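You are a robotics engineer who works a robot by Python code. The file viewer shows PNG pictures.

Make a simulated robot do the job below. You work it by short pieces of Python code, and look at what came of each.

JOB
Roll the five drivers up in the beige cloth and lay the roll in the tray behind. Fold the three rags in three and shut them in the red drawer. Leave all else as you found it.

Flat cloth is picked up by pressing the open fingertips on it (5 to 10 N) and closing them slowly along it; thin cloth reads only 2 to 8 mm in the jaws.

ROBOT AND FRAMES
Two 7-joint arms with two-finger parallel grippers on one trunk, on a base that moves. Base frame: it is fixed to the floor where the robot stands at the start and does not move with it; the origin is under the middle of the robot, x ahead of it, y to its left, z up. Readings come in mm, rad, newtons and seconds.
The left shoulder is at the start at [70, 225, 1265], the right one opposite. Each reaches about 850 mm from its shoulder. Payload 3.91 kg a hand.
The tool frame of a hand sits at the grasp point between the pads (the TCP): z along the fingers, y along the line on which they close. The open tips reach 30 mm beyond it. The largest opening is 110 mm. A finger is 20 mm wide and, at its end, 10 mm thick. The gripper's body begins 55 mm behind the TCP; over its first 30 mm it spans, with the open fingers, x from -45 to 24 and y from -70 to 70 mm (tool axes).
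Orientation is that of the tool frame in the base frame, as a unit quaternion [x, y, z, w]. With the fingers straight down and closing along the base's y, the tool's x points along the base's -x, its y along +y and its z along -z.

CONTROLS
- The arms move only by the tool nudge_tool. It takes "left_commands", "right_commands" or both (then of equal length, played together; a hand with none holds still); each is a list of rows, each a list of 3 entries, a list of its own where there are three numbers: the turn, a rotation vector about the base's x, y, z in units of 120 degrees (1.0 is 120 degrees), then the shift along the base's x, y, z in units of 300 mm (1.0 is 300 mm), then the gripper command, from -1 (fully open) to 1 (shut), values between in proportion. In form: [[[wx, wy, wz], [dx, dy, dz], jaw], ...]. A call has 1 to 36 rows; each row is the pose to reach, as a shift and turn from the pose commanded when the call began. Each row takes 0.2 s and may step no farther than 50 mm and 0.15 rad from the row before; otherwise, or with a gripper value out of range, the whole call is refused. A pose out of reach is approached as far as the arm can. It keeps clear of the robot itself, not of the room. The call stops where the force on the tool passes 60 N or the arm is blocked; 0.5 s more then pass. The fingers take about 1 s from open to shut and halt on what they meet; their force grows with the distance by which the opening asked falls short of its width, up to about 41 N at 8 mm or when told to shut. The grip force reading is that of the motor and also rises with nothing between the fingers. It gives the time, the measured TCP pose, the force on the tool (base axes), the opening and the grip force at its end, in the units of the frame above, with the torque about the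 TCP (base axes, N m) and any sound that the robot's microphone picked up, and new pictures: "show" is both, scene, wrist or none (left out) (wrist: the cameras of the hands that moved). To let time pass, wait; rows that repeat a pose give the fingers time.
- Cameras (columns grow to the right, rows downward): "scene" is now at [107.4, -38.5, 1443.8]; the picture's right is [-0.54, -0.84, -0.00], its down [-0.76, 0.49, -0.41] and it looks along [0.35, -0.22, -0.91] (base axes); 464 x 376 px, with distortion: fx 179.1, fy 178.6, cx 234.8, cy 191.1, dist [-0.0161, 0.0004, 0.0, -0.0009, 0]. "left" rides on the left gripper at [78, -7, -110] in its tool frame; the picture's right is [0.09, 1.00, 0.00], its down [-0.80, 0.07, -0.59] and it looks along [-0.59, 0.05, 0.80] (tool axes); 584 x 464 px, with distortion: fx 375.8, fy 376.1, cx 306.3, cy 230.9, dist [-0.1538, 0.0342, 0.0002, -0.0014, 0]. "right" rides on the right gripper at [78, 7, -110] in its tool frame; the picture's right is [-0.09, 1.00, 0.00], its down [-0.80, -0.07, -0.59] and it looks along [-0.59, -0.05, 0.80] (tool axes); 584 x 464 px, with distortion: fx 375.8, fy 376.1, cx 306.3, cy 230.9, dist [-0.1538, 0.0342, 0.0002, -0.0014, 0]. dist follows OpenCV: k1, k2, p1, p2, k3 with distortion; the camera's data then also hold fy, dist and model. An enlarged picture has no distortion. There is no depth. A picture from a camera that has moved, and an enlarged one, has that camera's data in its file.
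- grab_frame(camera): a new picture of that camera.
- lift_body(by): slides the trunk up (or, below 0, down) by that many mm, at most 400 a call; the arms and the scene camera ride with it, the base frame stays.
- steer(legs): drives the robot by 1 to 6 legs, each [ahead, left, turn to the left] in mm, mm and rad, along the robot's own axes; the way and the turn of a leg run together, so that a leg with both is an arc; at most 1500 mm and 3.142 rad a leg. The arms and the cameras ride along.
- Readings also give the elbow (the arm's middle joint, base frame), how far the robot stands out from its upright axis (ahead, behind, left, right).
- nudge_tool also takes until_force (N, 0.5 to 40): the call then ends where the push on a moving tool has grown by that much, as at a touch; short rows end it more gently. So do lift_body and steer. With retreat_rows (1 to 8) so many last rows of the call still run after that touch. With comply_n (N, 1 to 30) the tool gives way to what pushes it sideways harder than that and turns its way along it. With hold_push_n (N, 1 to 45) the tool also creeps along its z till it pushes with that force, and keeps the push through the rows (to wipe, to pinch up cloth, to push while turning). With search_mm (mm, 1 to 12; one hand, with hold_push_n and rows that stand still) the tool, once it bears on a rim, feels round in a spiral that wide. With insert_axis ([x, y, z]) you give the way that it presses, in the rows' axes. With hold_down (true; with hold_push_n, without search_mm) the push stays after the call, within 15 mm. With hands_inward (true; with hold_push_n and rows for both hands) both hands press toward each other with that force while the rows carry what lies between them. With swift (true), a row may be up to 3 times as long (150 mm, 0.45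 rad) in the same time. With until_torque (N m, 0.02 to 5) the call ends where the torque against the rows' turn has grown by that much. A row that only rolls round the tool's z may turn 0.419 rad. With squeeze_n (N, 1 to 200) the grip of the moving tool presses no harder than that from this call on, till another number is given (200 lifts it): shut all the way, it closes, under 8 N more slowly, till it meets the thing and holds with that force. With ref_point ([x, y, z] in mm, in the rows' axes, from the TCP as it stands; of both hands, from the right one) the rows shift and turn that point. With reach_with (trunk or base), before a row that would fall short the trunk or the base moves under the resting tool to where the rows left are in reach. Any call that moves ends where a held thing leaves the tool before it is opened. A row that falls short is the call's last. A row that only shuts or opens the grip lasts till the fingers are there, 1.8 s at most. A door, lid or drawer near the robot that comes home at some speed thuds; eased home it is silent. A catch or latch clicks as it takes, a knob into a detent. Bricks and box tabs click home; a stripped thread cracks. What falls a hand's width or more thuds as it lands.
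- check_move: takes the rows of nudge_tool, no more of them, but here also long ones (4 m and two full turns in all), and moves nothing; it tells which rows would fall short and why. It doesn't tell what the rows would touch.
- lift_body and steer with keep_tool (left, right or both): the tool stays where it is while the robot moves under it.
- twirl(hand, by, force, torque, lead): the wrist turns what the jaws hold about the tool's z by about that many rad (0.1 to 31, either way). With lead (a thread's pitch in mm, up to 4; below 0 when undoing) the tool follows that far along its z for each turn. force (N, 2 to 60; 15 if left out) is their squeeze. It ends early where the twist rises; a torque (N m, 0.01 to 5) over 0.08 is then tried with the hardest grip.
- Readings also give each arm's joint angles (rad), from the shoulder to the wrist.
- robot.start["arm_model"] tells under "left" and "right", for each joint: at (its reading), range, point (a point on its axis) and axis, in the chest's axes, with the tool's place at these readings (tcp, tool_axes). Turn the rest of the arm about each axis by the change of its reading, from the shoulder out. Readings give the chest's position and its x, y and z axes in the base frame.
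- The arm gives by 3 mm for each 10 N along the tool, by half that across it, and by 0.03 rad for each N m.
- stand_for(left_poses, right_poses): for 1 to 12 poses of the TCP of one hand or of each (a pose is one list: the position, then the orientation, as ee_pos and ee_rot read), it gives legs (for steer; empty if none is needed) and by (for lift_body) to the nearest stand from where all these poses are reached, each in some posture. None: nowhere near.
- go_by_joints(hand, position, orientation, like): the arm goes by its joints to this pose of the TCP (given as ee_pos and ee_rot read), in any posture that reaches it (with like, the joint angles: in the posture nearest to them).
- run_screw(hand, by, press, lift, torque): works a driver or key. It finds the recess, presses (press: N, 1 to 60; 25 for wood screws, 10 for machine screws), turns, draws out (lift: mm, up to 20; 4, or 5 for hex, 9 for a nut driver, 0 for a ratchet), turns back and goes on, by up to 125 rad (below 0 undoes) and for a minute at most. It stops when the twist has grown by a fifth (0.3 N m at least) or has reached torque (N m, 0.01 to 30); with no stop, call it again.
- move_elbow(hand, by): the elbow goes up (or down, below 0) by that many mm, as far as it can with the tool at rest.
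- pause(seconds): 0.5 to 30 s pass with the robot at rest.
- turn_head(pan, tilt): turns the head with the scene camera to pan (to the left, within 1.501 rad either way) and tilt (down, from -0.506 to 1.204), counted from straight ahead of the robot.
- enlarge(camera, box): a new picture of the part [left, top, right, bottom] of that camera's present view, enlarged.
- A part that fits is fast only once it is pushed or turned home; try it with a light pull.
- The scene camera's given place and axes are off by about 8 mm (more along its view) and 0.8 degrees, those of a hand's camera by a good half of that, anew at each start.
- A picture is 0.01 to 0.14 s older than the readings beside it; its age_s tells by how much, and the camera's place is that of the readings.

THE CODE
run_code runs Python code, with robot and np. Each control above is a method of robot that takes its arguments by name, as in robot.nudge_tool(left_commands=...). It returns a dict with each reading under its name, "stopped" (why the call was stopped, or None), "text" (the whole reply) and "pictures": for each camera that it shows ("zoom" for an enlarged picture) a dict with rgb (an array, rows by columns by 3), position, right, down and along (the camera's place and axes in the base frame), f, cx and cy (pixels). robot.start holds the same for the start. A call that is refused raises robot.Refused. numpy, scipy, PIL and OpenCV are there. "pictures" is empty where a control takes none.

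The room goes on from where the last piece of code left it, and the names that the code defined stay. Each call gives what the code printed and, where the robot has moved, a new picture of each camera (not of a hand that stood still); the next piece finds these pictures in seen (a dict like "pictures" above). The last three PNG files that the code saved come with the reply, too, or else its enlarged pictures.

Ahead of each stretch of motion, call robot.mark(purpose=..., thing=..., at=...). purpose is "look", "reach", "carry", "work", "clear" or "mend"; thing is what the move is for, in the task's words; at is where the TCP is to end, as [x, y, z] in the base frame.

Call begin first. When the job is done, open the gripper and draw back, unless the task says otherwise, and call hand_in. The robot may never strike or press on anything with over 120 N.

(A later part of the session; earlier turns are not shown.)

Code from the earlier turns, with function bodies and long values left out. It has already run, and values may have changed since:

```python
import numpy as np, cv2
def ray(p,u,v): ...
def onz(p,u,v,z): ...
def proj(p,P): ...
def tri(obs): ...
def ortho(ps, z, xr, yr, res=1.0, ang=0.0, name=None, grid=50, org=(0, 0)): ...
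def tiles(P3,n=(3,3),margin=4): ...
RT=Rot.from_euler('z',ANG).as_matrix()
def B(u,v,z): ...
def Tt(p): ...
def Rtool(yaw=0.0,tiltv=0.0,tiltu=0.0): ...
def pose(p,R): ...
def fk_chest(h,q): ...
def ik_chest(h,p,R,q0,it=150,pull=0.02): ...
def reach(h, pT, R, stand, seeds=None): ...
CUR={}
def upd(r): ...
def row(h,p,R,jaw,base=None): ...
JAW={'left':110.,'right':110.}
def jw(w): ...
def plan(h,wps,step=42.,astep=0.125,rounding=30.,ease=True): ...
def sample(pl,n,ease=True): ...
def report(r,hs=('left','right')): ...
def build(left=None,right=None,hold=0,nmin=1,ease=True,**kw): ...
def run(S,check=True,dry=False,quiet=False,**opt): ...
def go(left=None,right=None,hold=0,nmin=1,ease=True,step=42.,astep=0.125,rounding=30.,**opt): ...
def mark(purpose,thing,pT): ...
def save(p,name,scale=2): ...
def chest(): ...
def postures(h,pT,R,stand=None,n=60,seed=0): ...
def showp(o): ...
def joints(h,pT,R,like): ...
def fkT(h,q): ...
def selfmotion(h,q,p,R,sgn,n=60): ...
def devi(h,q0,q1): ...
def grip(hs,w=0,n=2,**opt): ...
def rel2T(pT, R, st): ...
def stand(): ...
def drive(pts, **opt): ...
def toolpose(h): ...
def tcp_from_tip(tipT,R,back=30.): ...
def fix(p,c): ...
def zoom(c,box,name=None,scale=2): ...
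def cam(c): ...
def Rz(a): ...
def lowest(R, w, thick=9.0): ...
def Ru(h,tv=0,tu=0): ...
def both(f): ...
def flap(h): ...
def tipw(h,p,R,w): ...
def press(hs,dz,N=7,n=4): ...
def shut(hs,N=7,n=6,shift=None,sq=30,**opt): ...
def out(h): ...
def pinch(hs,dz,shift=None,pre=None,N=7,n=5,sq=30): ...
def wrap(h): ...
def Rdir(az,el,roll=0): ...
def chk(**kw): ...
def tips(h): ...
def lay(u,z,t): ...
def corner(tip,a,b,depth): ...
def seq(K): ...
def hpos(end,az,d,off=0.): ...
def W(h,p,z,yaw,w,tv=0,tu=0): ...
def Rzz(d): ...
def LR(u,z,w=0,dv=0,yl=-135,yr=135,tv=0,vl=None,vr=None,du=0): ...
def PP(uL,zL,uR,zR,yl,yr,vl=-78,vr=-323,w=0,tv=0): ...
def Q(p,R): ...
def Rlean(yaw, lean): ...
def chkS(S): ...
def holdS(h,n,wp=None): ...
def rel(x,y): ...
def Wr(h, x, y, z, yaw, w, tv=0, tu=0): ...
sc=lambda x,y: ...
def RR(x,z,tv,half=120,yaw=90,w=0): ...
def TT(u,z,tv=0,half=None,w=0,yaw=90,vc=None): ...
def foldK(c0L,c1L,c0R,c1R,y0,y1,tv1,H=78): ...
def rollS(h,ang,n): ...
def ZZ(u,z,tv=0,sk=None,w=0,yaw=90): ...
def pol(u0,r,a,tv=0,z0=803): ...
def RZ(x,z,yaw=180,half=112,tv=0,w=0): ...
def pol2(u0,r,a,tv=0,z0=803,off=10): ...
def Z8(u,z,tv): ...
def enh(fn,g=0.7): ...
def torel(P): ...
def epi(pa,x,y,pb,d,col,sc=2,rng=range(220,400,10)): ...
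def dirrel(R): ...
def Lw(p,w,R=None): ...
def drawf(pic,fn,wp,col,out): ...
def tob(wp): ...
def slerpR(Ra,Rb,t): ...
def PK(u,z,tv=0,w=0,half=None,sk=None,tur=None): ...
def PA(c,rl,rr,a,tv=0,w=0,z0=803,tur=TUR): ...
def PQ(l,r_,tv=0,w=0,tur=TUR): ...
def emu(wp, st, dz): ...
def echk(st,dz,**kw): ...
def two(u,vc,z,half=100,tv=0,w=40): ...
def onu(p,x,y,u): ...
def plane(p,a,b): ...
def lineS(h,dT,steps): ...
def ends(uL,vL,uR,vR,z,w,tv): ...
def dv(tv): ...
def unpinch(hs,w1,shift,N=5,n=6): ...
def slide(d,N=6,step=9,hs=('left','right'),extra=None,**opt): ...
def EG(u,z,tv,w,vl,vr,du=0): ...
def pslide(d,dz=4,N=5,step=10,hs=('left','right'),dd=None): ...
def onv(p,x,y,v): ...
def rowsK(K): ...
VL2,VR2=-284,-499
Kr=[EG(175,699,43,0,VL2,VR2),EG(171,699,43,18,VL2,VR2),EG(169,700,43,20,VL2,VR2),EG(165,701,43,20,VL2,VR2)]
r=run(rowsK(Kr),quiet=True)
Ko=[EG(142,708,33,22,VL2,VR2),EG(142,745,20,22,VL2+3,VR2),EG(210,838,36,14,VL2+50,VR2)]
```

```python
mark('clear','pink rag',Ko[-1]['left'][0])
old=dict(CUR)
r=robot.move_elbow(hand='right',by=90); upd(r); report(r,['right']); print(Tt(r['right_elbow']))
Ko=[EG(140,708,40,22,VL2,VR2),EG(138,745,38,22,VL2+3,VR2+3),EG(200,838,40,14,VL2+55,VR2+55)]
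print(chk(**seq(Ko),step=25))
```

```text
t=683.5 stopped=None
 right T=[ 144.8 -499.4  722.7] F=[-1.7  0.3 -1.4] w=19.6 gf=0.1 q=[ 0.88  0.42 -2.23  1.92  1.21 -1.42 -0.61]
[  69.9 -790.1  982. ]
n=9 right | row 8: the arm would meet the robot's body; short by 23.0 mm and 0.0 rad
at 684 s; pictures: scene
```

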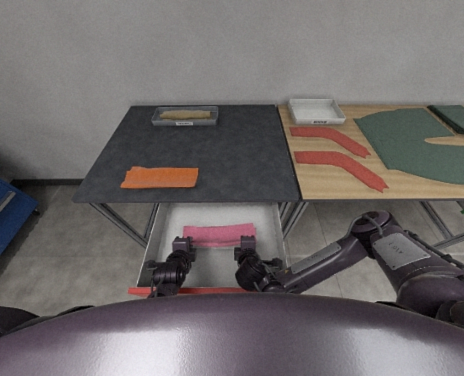

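```python
for u1,dv_ in[(240,30),(240,0),(220,0)]:
    Ko=[EG(140,708,40,22,VL2,VR2),EG(142,742,38,22,VL2+3,VR2),EG(u1,838,40,14,VL2+55,VR2+dv_)]
    t=chk(**seq(Ko),step=25); print(u1,dv_,t)
    if t.startswith('ok'): break
mark('clear','pink rag',Ko[-1]['left'][0])
r=go(**seq(Ko),step=25)
print(Tt(r['left_elbow']),Tt(r['right_elbow']))
for vl,vr in[(-55,-255),(-80,-272)]:
    print(vl,vr,chk(**seq([EG(320,862,42,0,vl-70,vr-110),EG(380,845,45,0,vl,vr),EG(402,810,45,0,vl,vr),EG(330,810,45,0,vl-230,vr-230)])))
zs=zoom('scene',[100,140,310,300],'zs.png',scale=2)
```

```text
240 30 ok n=10
t=686.0 stopped=None
 left T=[ 220.1 -229.4  860.7] F=[-1.3  0.1 -0.4] w=14.0 gf=0.0 q=[-0.42 -0.06 -0.02  2.39  0.14 -1.27 -1.76]
 right T=[ 220.7 -469.   861.8] F=[-2.2  1.6 -1.6] w=15.6 gf=0.0 q=[ 0.81  0.45 -1.63  2.08  1.04 -1.67 -0.99]
  | left joints allow a turn about the tool's z of: [3.316, -0.698]
  | right joints allow a turn about the tool's z of: [0.175, -3.491]
[-242.9 -251.7  888. ] [  61.8 -795.8  976. ]
-55 -255 ok n=14
-80 -272 ok n=14
at 686 s; pictures: scene, right, left, zs.png
```

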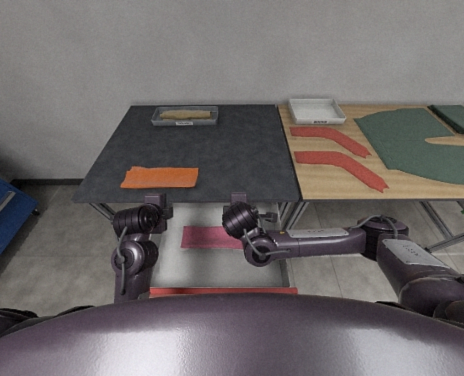

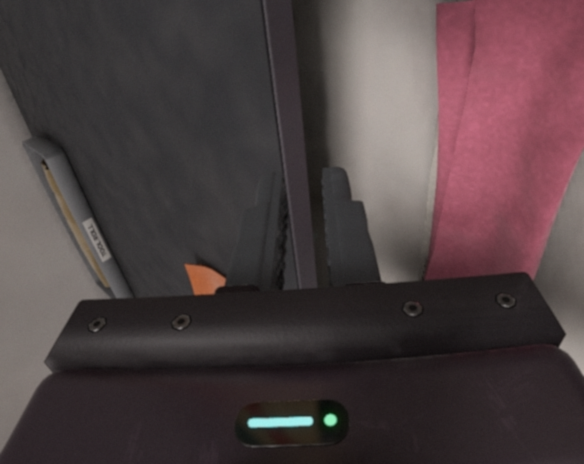

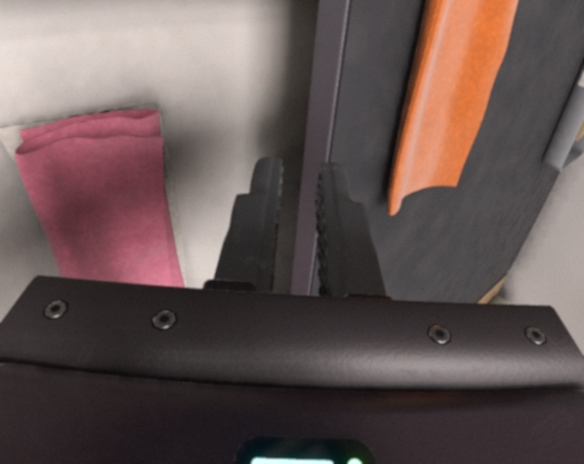

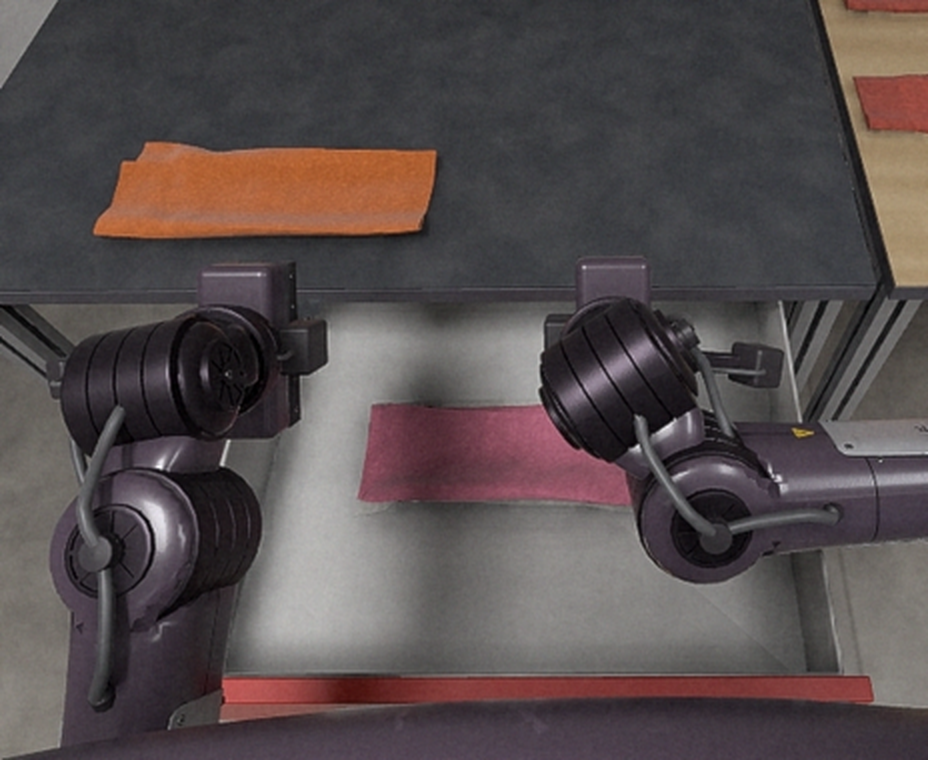

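```python
vl,vr=-55,-255
K=[EG(320,862,42,0,vl-80,vr-120),EG(385,848,45,0,vl-8,vr-10),EG(402,820,45,0,vl,vr)]
print(chk(**seq(K)))
mark('reach','orange rag',K[-1]['left'][0])
r=go(**seq(K)); upd(r); print(tips('left'),tips('right'),Tt(r['left_elbow']),Tt(r['right_elbow']))
zl=zoom('left',[60,10,460,290],'zl.png',scale=2); enh('zl.png',0.9)
zr=zoom('right',[130,10,530,290],'zr.png',scale=2); enh('zr.png',0.9)
```

```text
ok n=8
t=692.9 stopped=None
 left T=[380.7 -56.2 841.2] F=[1.2 0.9 0.7] w=0.0 gf=19.8 q=[ 0.1   0.72  0.1   1.67 -0.83 -0.69 -0.54]
 right T=[ 380.7 -254.6  842.1] F=[-0.8 -0.2 -1.9] w=0.0 gf=31.4 q=[ 0.92 -0.27 -1.27  0.97 -0.17 -1.27 -0.12]
  | left joints allow a turn about the tool's z of: [2.967, -2.793]
  | right joints allow a turn about the tool's z of: [0.175, -1.396]
[401.9 -56.3 820. ] [ 401.9 -254.5  820.8] [-96.  -33.3 948. ] [  91.1 -582.7 1003. ]
at 693 s; pictures: scene, right, left, zl.png, zr.png
```

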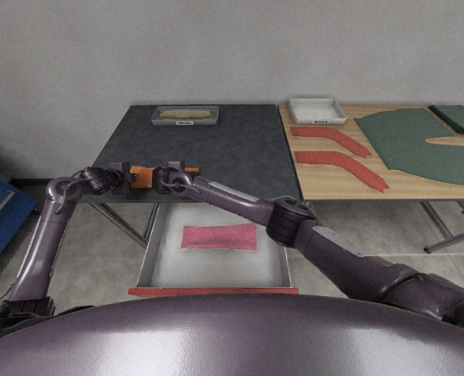

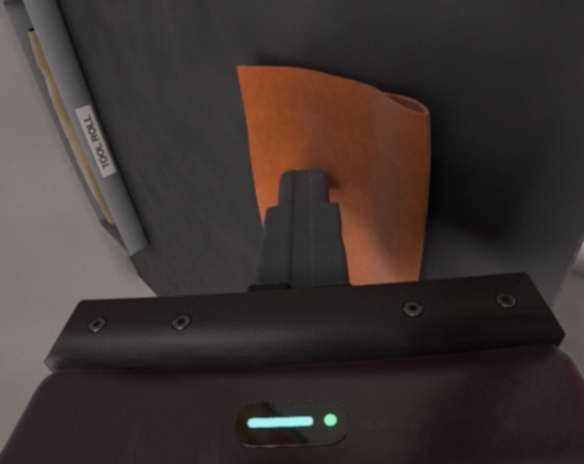

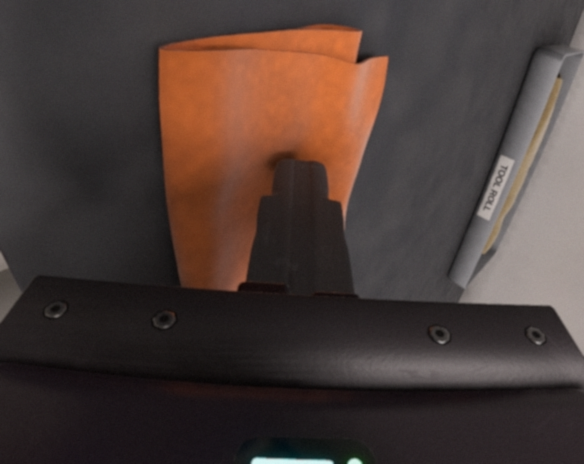

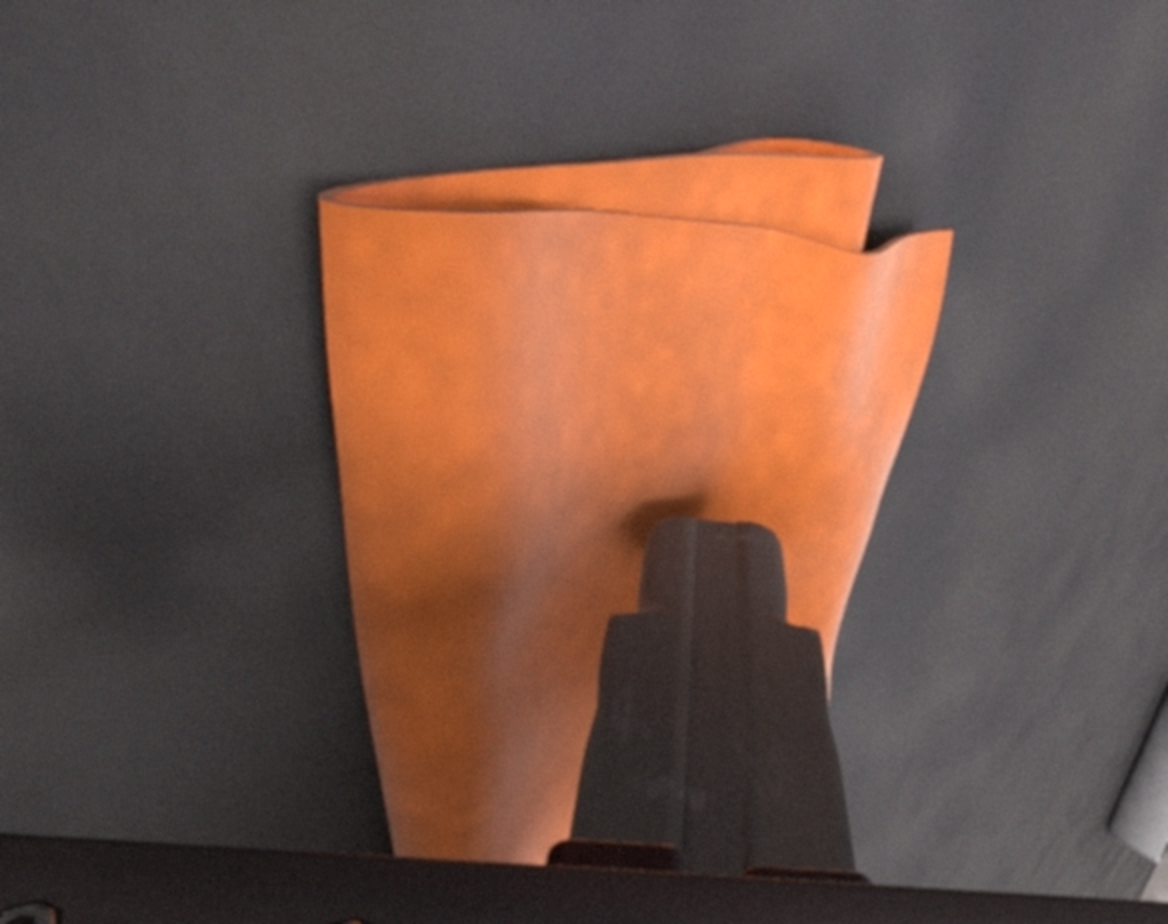

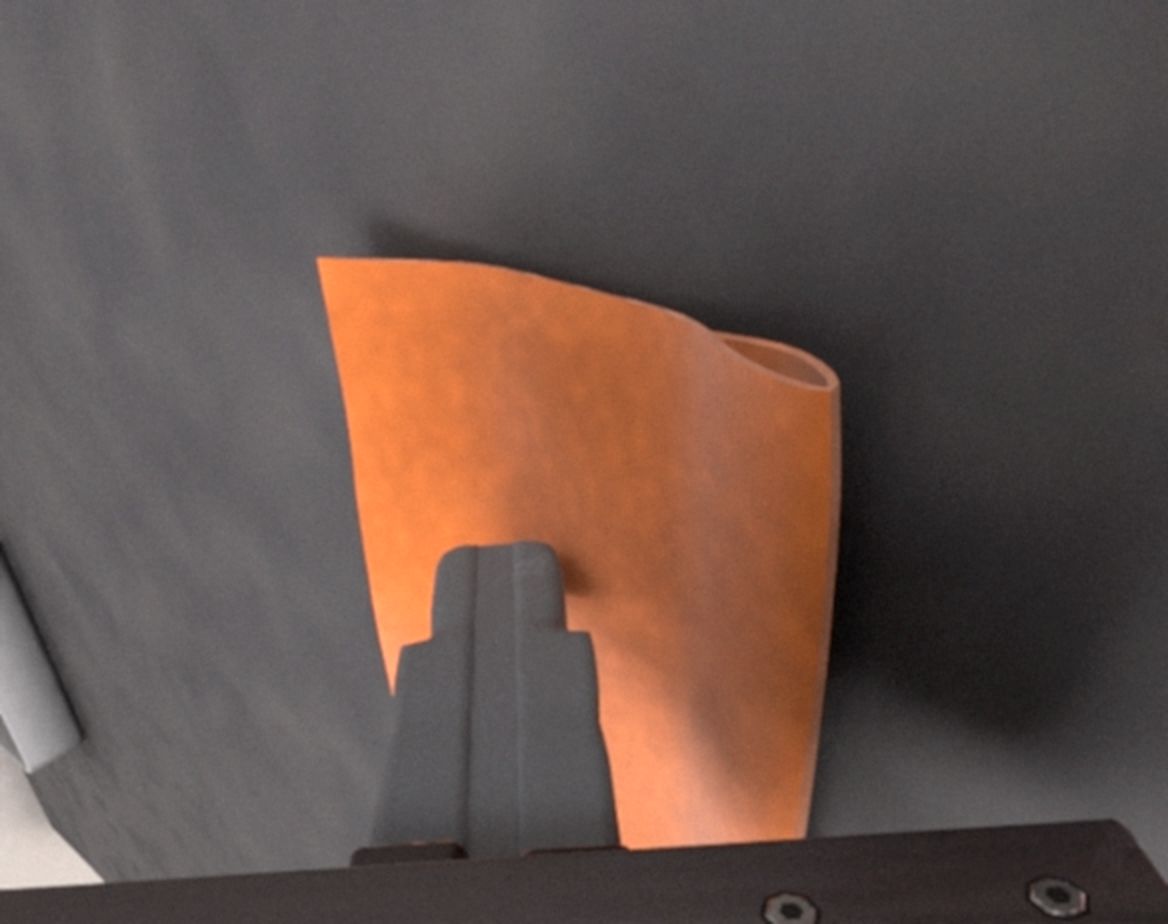

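```python
fl=[Tt(onz(zl,x/2,y/2,806)) for x,y in[(319,197),(345,530),(392,850)]]; fr=[Tt(onz(zr,x/2,y/2,806)) for x,y in[(839,385),(830,620),(806,835)]]
print(np.round(fl),np.round(fr))
dl=267-fl[1][0]; dr=267-fr[1][0]; print(dl,dr)
def pslide2(way,dz=4,N=5,step=16):
    # way: dict hand -> list of table-frame offsets; smooth through them
    S={}
    L=max(sum(np.linalg.norm(np.diff(np.vstack([[0,0,0],w]),axis=0),axis=1)) for w in way.values()); n=int(np.ceil(L/step))+1
    s=np.arange(1,n+1)/n; s=s-0.5*np.sin(2*np.pi*s)/(2*np.pi)
    for h,w in way.items():
        p,R=CUR[h]; p=p+[0,0,-dz]; a,b=np.array(w[0],float),np.array(w[1],float)
        S[h]=[(p,R,JAW[h])]*3+[(p+RT@(2*x*(1-x)*a+x*x*b),R,JAW[h]) for x in s]
    return S
S=pslide2({'left':[(-10,-150,0),(dl,-240,0)],'right':[(-10,-150,0),(dr,-240,0)]},dz=10)
print(len(S['left']),chkS(S))
```

```text
[[352.  -2. 806.]
 [349. -40. 806.]
 [348. -96. 806.]] [[ 356. -294.  806.]
 [ 354. -262.  806.]
 [ 353. -223.  806.]]
-81.71880183163927 -86.6411865980736
21 ok
at 693 s; pictures: scene
```

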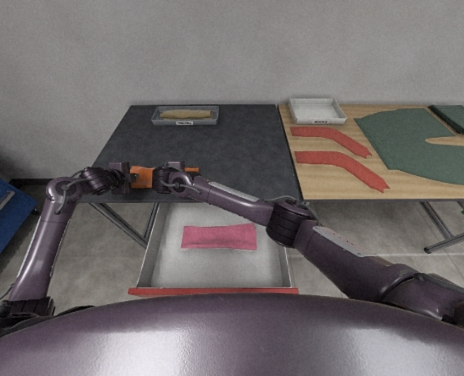

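```python
VL,VR=-284,-499
Kall=[EG(392,810,45,0,-205,-405),EG(320,810,45,0,-296,-494),EG(284,840,55,24,VL,VR),EG(236,826,68,56,VL,VR),EG(238,816,72,60,VL,VR),EG(293,798,72,60,VL,VR),EG(272,860,58,0,VL,VR),EG(250,885,52,0,VL,VR),EG(262,780,40,0,VL,VR),EG(180,708,42,0,VL,VR)]
t=chk(**seq(Kall)); print(t)
if t.startswith('ok'):
    mark('carry','orange rag',Tt(S['left'][-1][0]))
    r=run(S,check=False,hold_push_n=5,insert_axis=[0,0,-1])
    print(tips('left'),tips('right'),Tt(r['left_elbow']),Tt(r['right_elbow']))
    zl=zoom('left',[60,10,460,290],'zl.png',scale=2); enh('zl.png',0.9)
    zr=zoom('right',[130,10,530,290],'zr.png',scale=2); enh('zr.png',0.9)
```

```text
ok n=21
t=697.5 stopped=None
 left T=[ 299.  -296.   830.5] F=[1.3 1.6 4.6] w=0.0 gf=19.3 q=[ 0.1   0.69 -0.59  2.09 -0.14 -1.16 -0.57]
 right T=[ 293.8 -494.7  829.9] F=[0.4 1.4 5.7] w=0.0 gf=31.5 q=[ 0.62  0.57 -1.18  1.96 -0.24 -1.35 -0.08]
  | left joints allow a turn about the tool's z of: [4.189, -2.443]
  | right joints allow a turn about the tool's z of: [4.189, -4.887]
[ 320.3 -296.   809.3] [ 315.  -494.4  808.8] [-98.8 -50.1 933. ] [  21.7 -828.5  960. ]
at 698 s; pictures: scene, right, left, zl.png, zr.png
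```

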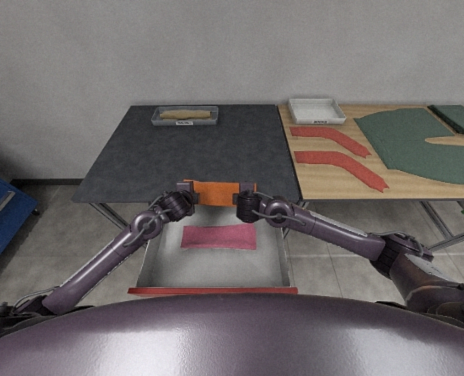

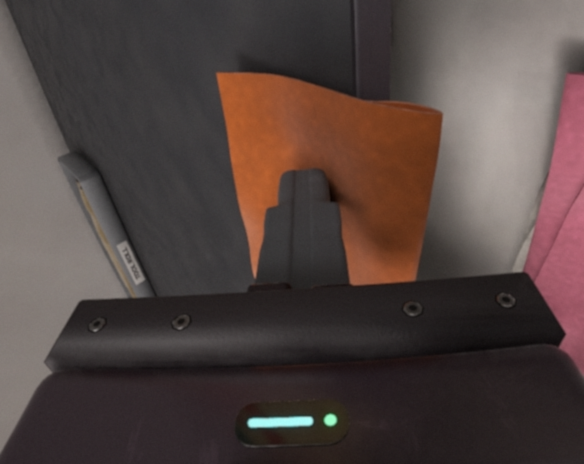

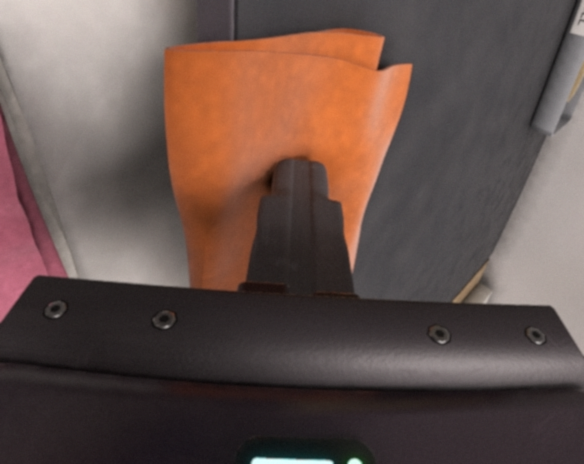

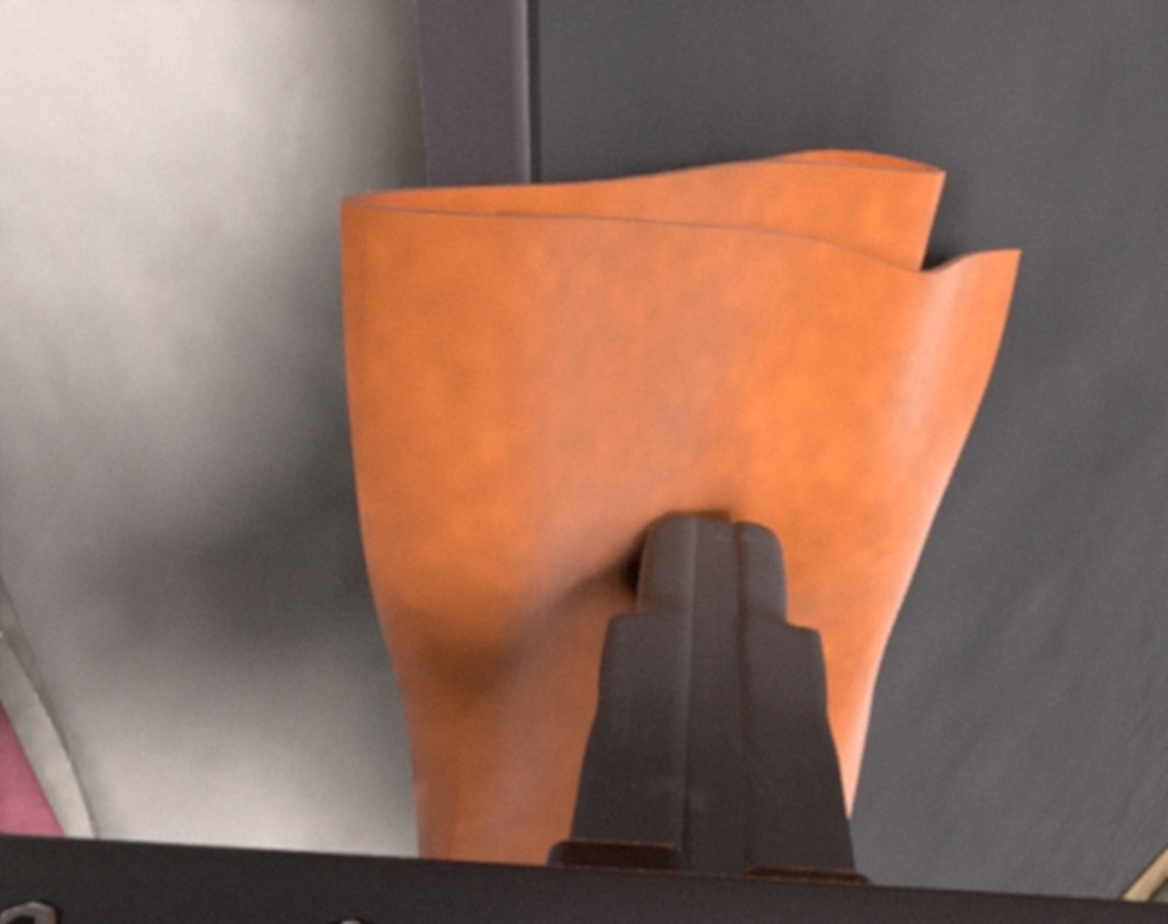

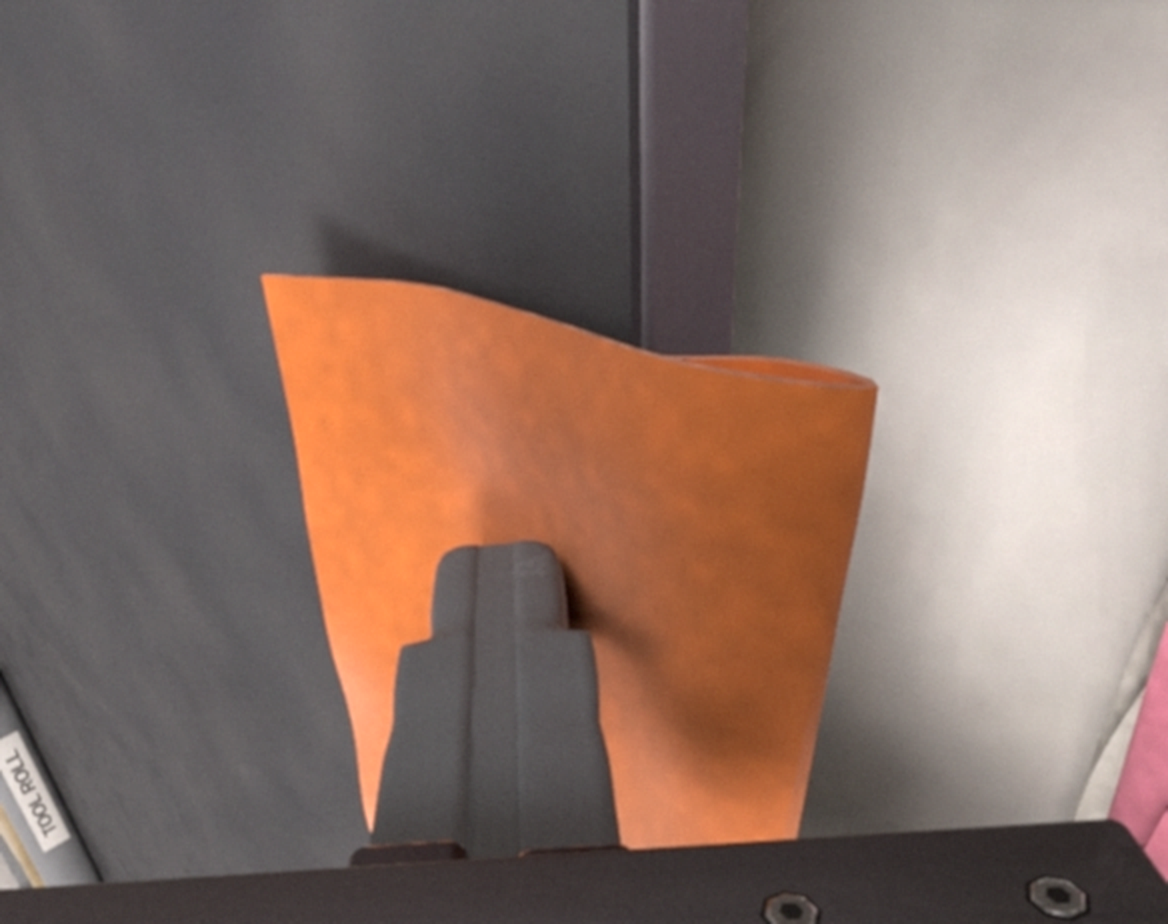

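```python
VL,VR=-284,-497
tl,tr=tips('left'),tips('right')
K=[dict(left=W('left',(tl[0]-2,tl[1]),826,-90,0,46),right=W('right',(tr[0]-2,tr[1]),826,90,0,46)),EG(284,840,55,24,-290,-496),EG(236,826,68,56,VL,VR),EG(238,814,72,60,VL,VR)]
print(chk(**seq(K+[EG(293,798,72,60,VL,VR)])))
mark('reach','orange rag',EG(293,798,72,60,VL,VR)['left'][0])
r=go(**seq(K),rounding=12,step=30,quiet=True); upd(r); print(tips('left'),tips('right'),Tt(r['left_elbow']),Tt(r['right_elbow']))
zl=zoom('left',[180,0,440,200],'zl.png',scale=2); enh('zl.png',0.7)
zr=zoom('right',[180,0,440,200],'zr.png',scale=2); enh('zr.png',0.7)
```

```text
ok n=7
[ 238.1 -284.   811.6] [ 238.3 -497.6  810.4] [-98.8  -8.5 974. ] [ 155.  -731.6 1123. ]
at 700 s; pictures: scene, right, left, zl.png, zr.png
```

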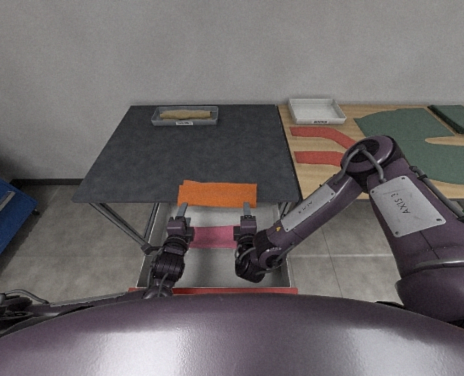

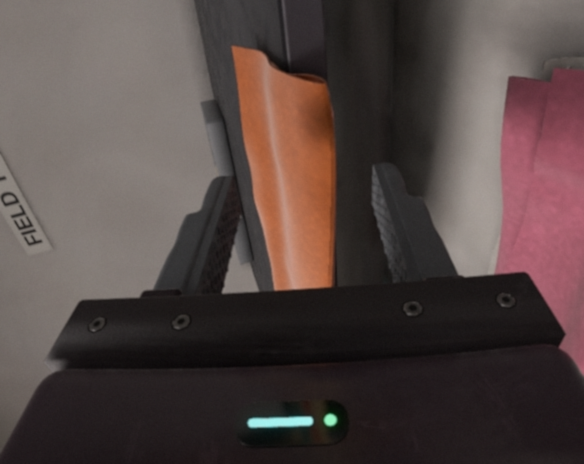

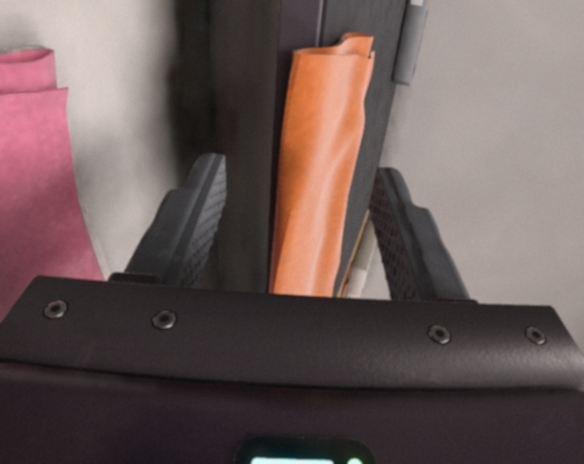

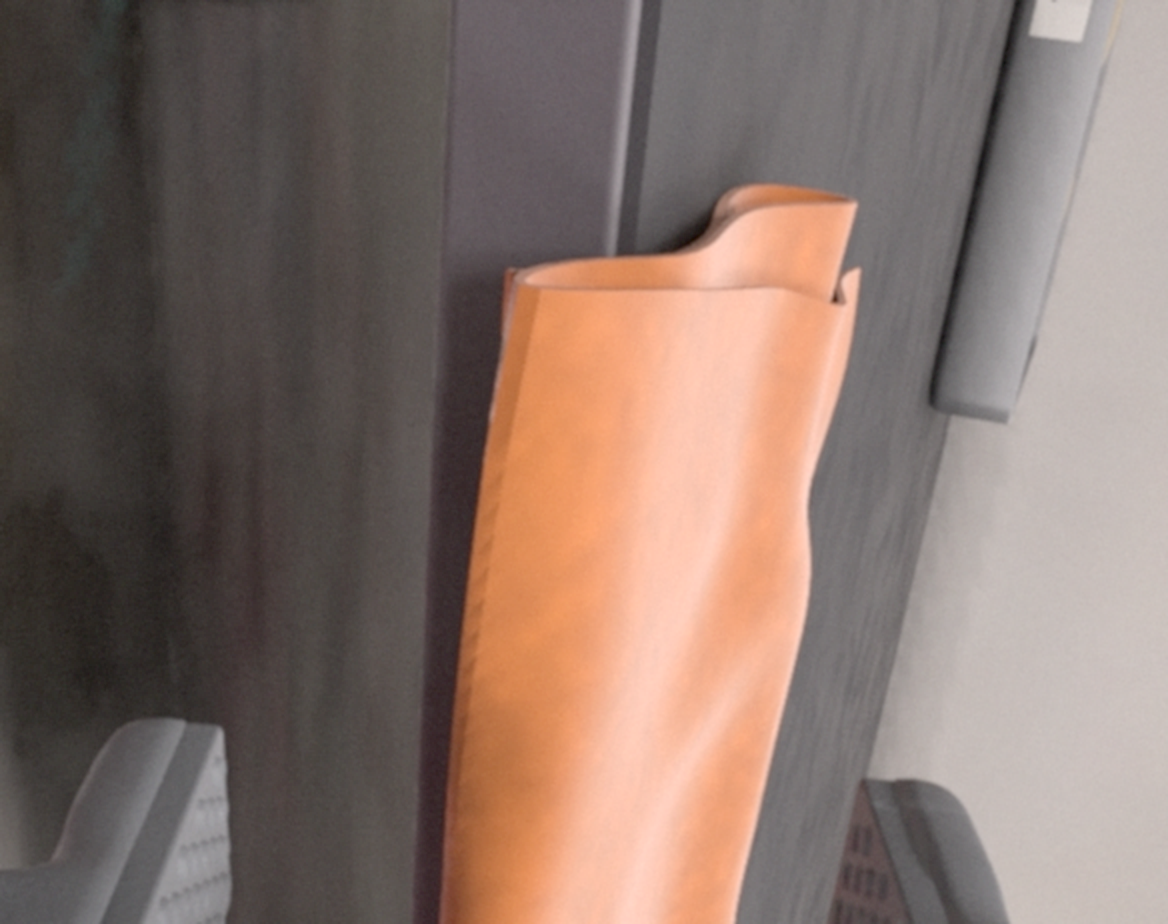

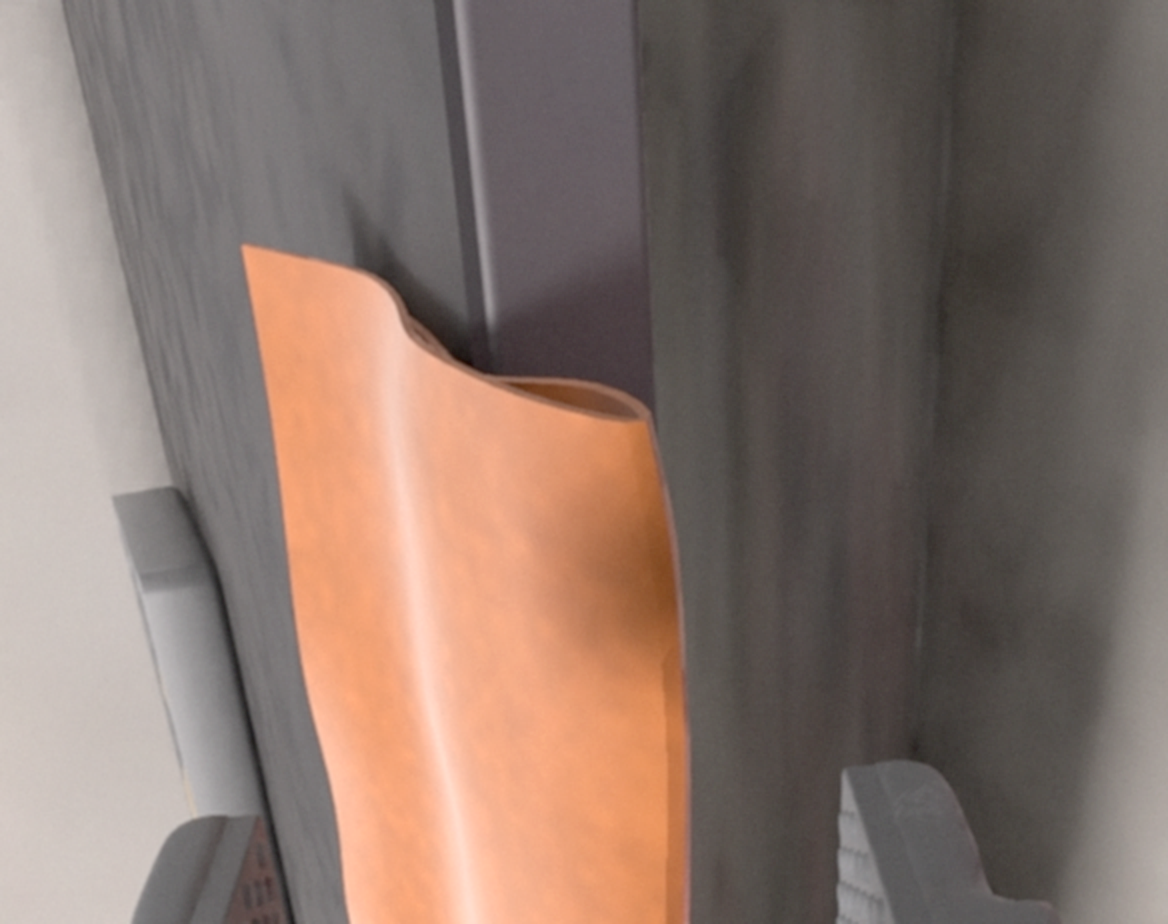

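```python
S=build(**seq([EG(268,804,72,58,VL,VR),EG(294,798,72,56,VL,VR)]),step=18)
st=[(293,801,54),(291,806,51),(289,812,48),(288,817,44),(290,819,40),(293,818,34),(292,814,25),(291,809,16),(290.5,805,7),(290,802.5,0),(290,802.5,0),(290,802.5,0)]
S2=rowsK([EG(u,z,72,w,VL,VR) for u,z,w in st])
for h in S: S[h]+=S2[h]
mark('work','orange rag',Tt(S['left'][-1][0]))
r=run(S,squeeze_n=30)
zl=zoom('left',[160,10,440,260],'zl.png',scale=2); enh('zl.png',0.8)
zr=zoom('right',[160,10,440,260],'zr.png',scale=2); enh('zr.png',0.8)
```

```text
t=703.9 stopped=None
 left T=[ 262.  -284.4  813.4] F=[1.1 0.3 2.4] w=3.2 gf=26.0 q=[ 0.27  0.86 -1.36  2.01  1.1  -0.59 -1.04]
 right T=[ 260.9 -496.8  812.6] F=[0.9 1.1 1. ] w=3.2 gf=25.1 q=[ 1.5   0.21 -2.44  1.93 -0.09 -1.62  0.93]
  | left joints allow a turn about the tool's z of: [2.094, -4.712]
  | right joints allow a turn about the tool's z of: [2.443, -4.887]
at 704 s; pictures: scene, right, left, zl.png, zr.png
```

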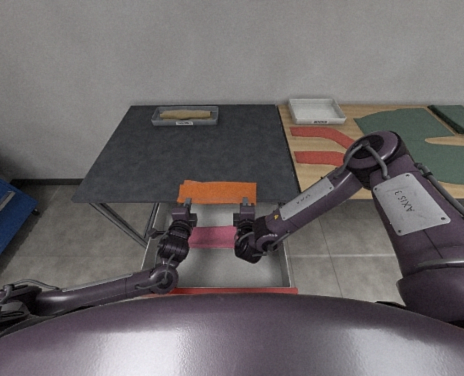

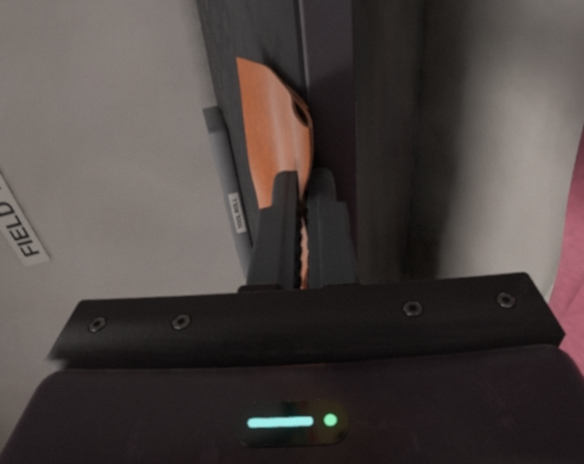

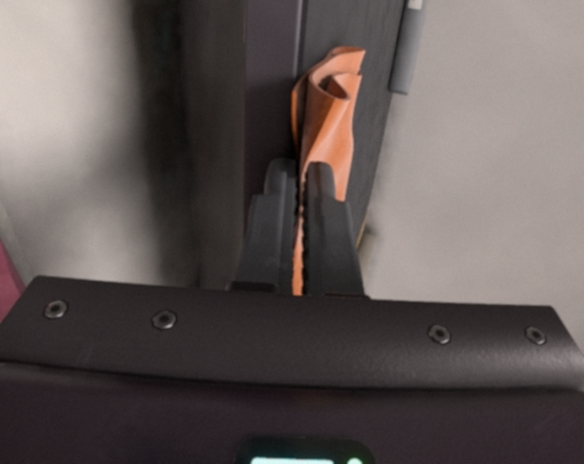

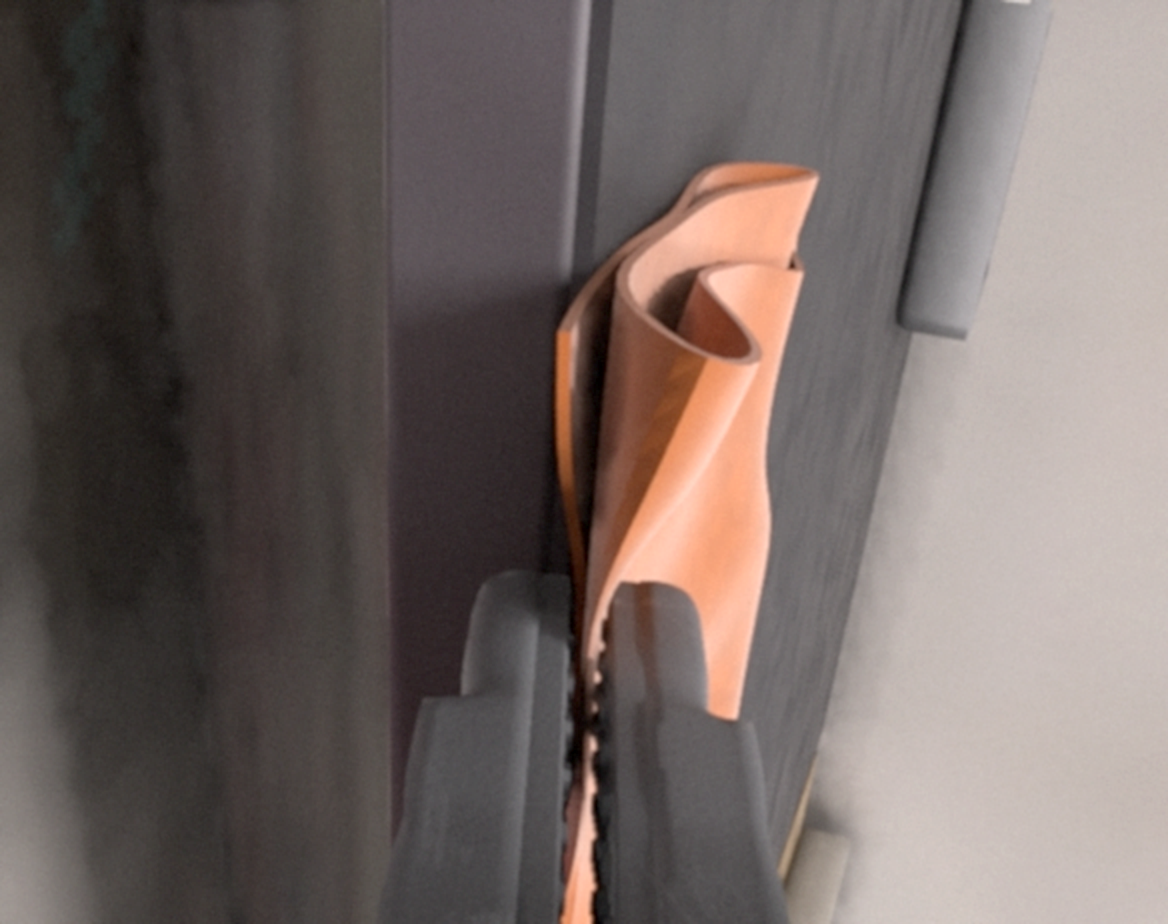

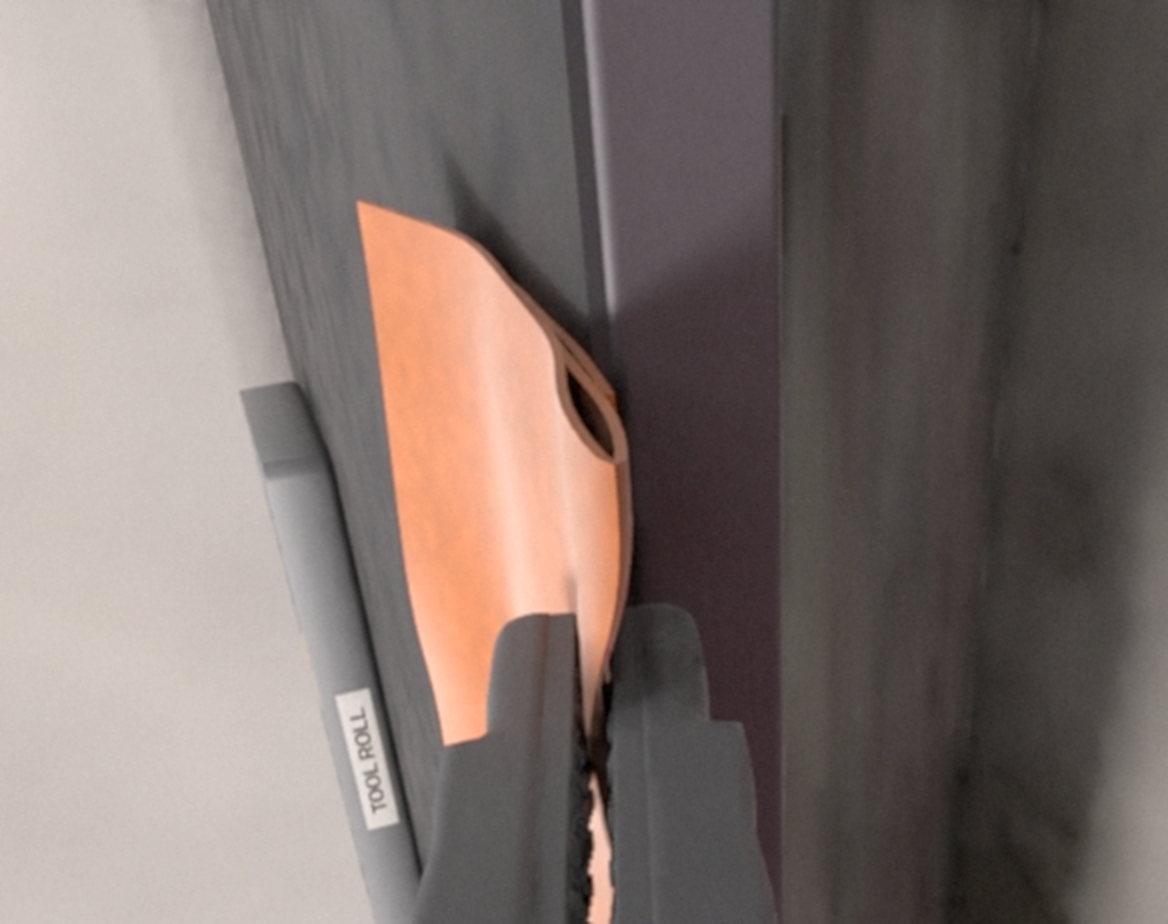

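```python
mark('carry','orange rag',EG(180,710,42,0,VL,VR)['left'][0])
r=go(**seq([EG(282,840,65,0,VL,VR-1)]),step=16,astep=0.07)
zl=zoom('left',[160,10,440,260],'zl.png',scale=2); enh('zl.png',0.8)
zr=zoom('right',[160,10,440,260],'zr.png',scale=2); enh('zr.png',0.8)
```

```text
t=705.7 stopped=None
 left T=[ 254.9 -284.   852.1] F=[ 0.7 -0.3 -0.9] w=3.2 gf=25.3 q=[ 0.32  0.96 -1.32  2.2   1.03 -0.84 -1.06]
 right T=[ 254.5 -498.1  852.9] F=[-0.7  0.8 -1.6] w=2.8 gf=24.6 q=[ 1.45  0.46 -2.18  2.09 -0.15 -1.54  0.7 ]
  | left joints allow a turn about the tool's z of: [2.094, -4.712]
  | right joints allow a turn about the tool's z of: [3.316, -4.538]
at 706 s; pictures: scene, right, left, zl.png, zr.png
```

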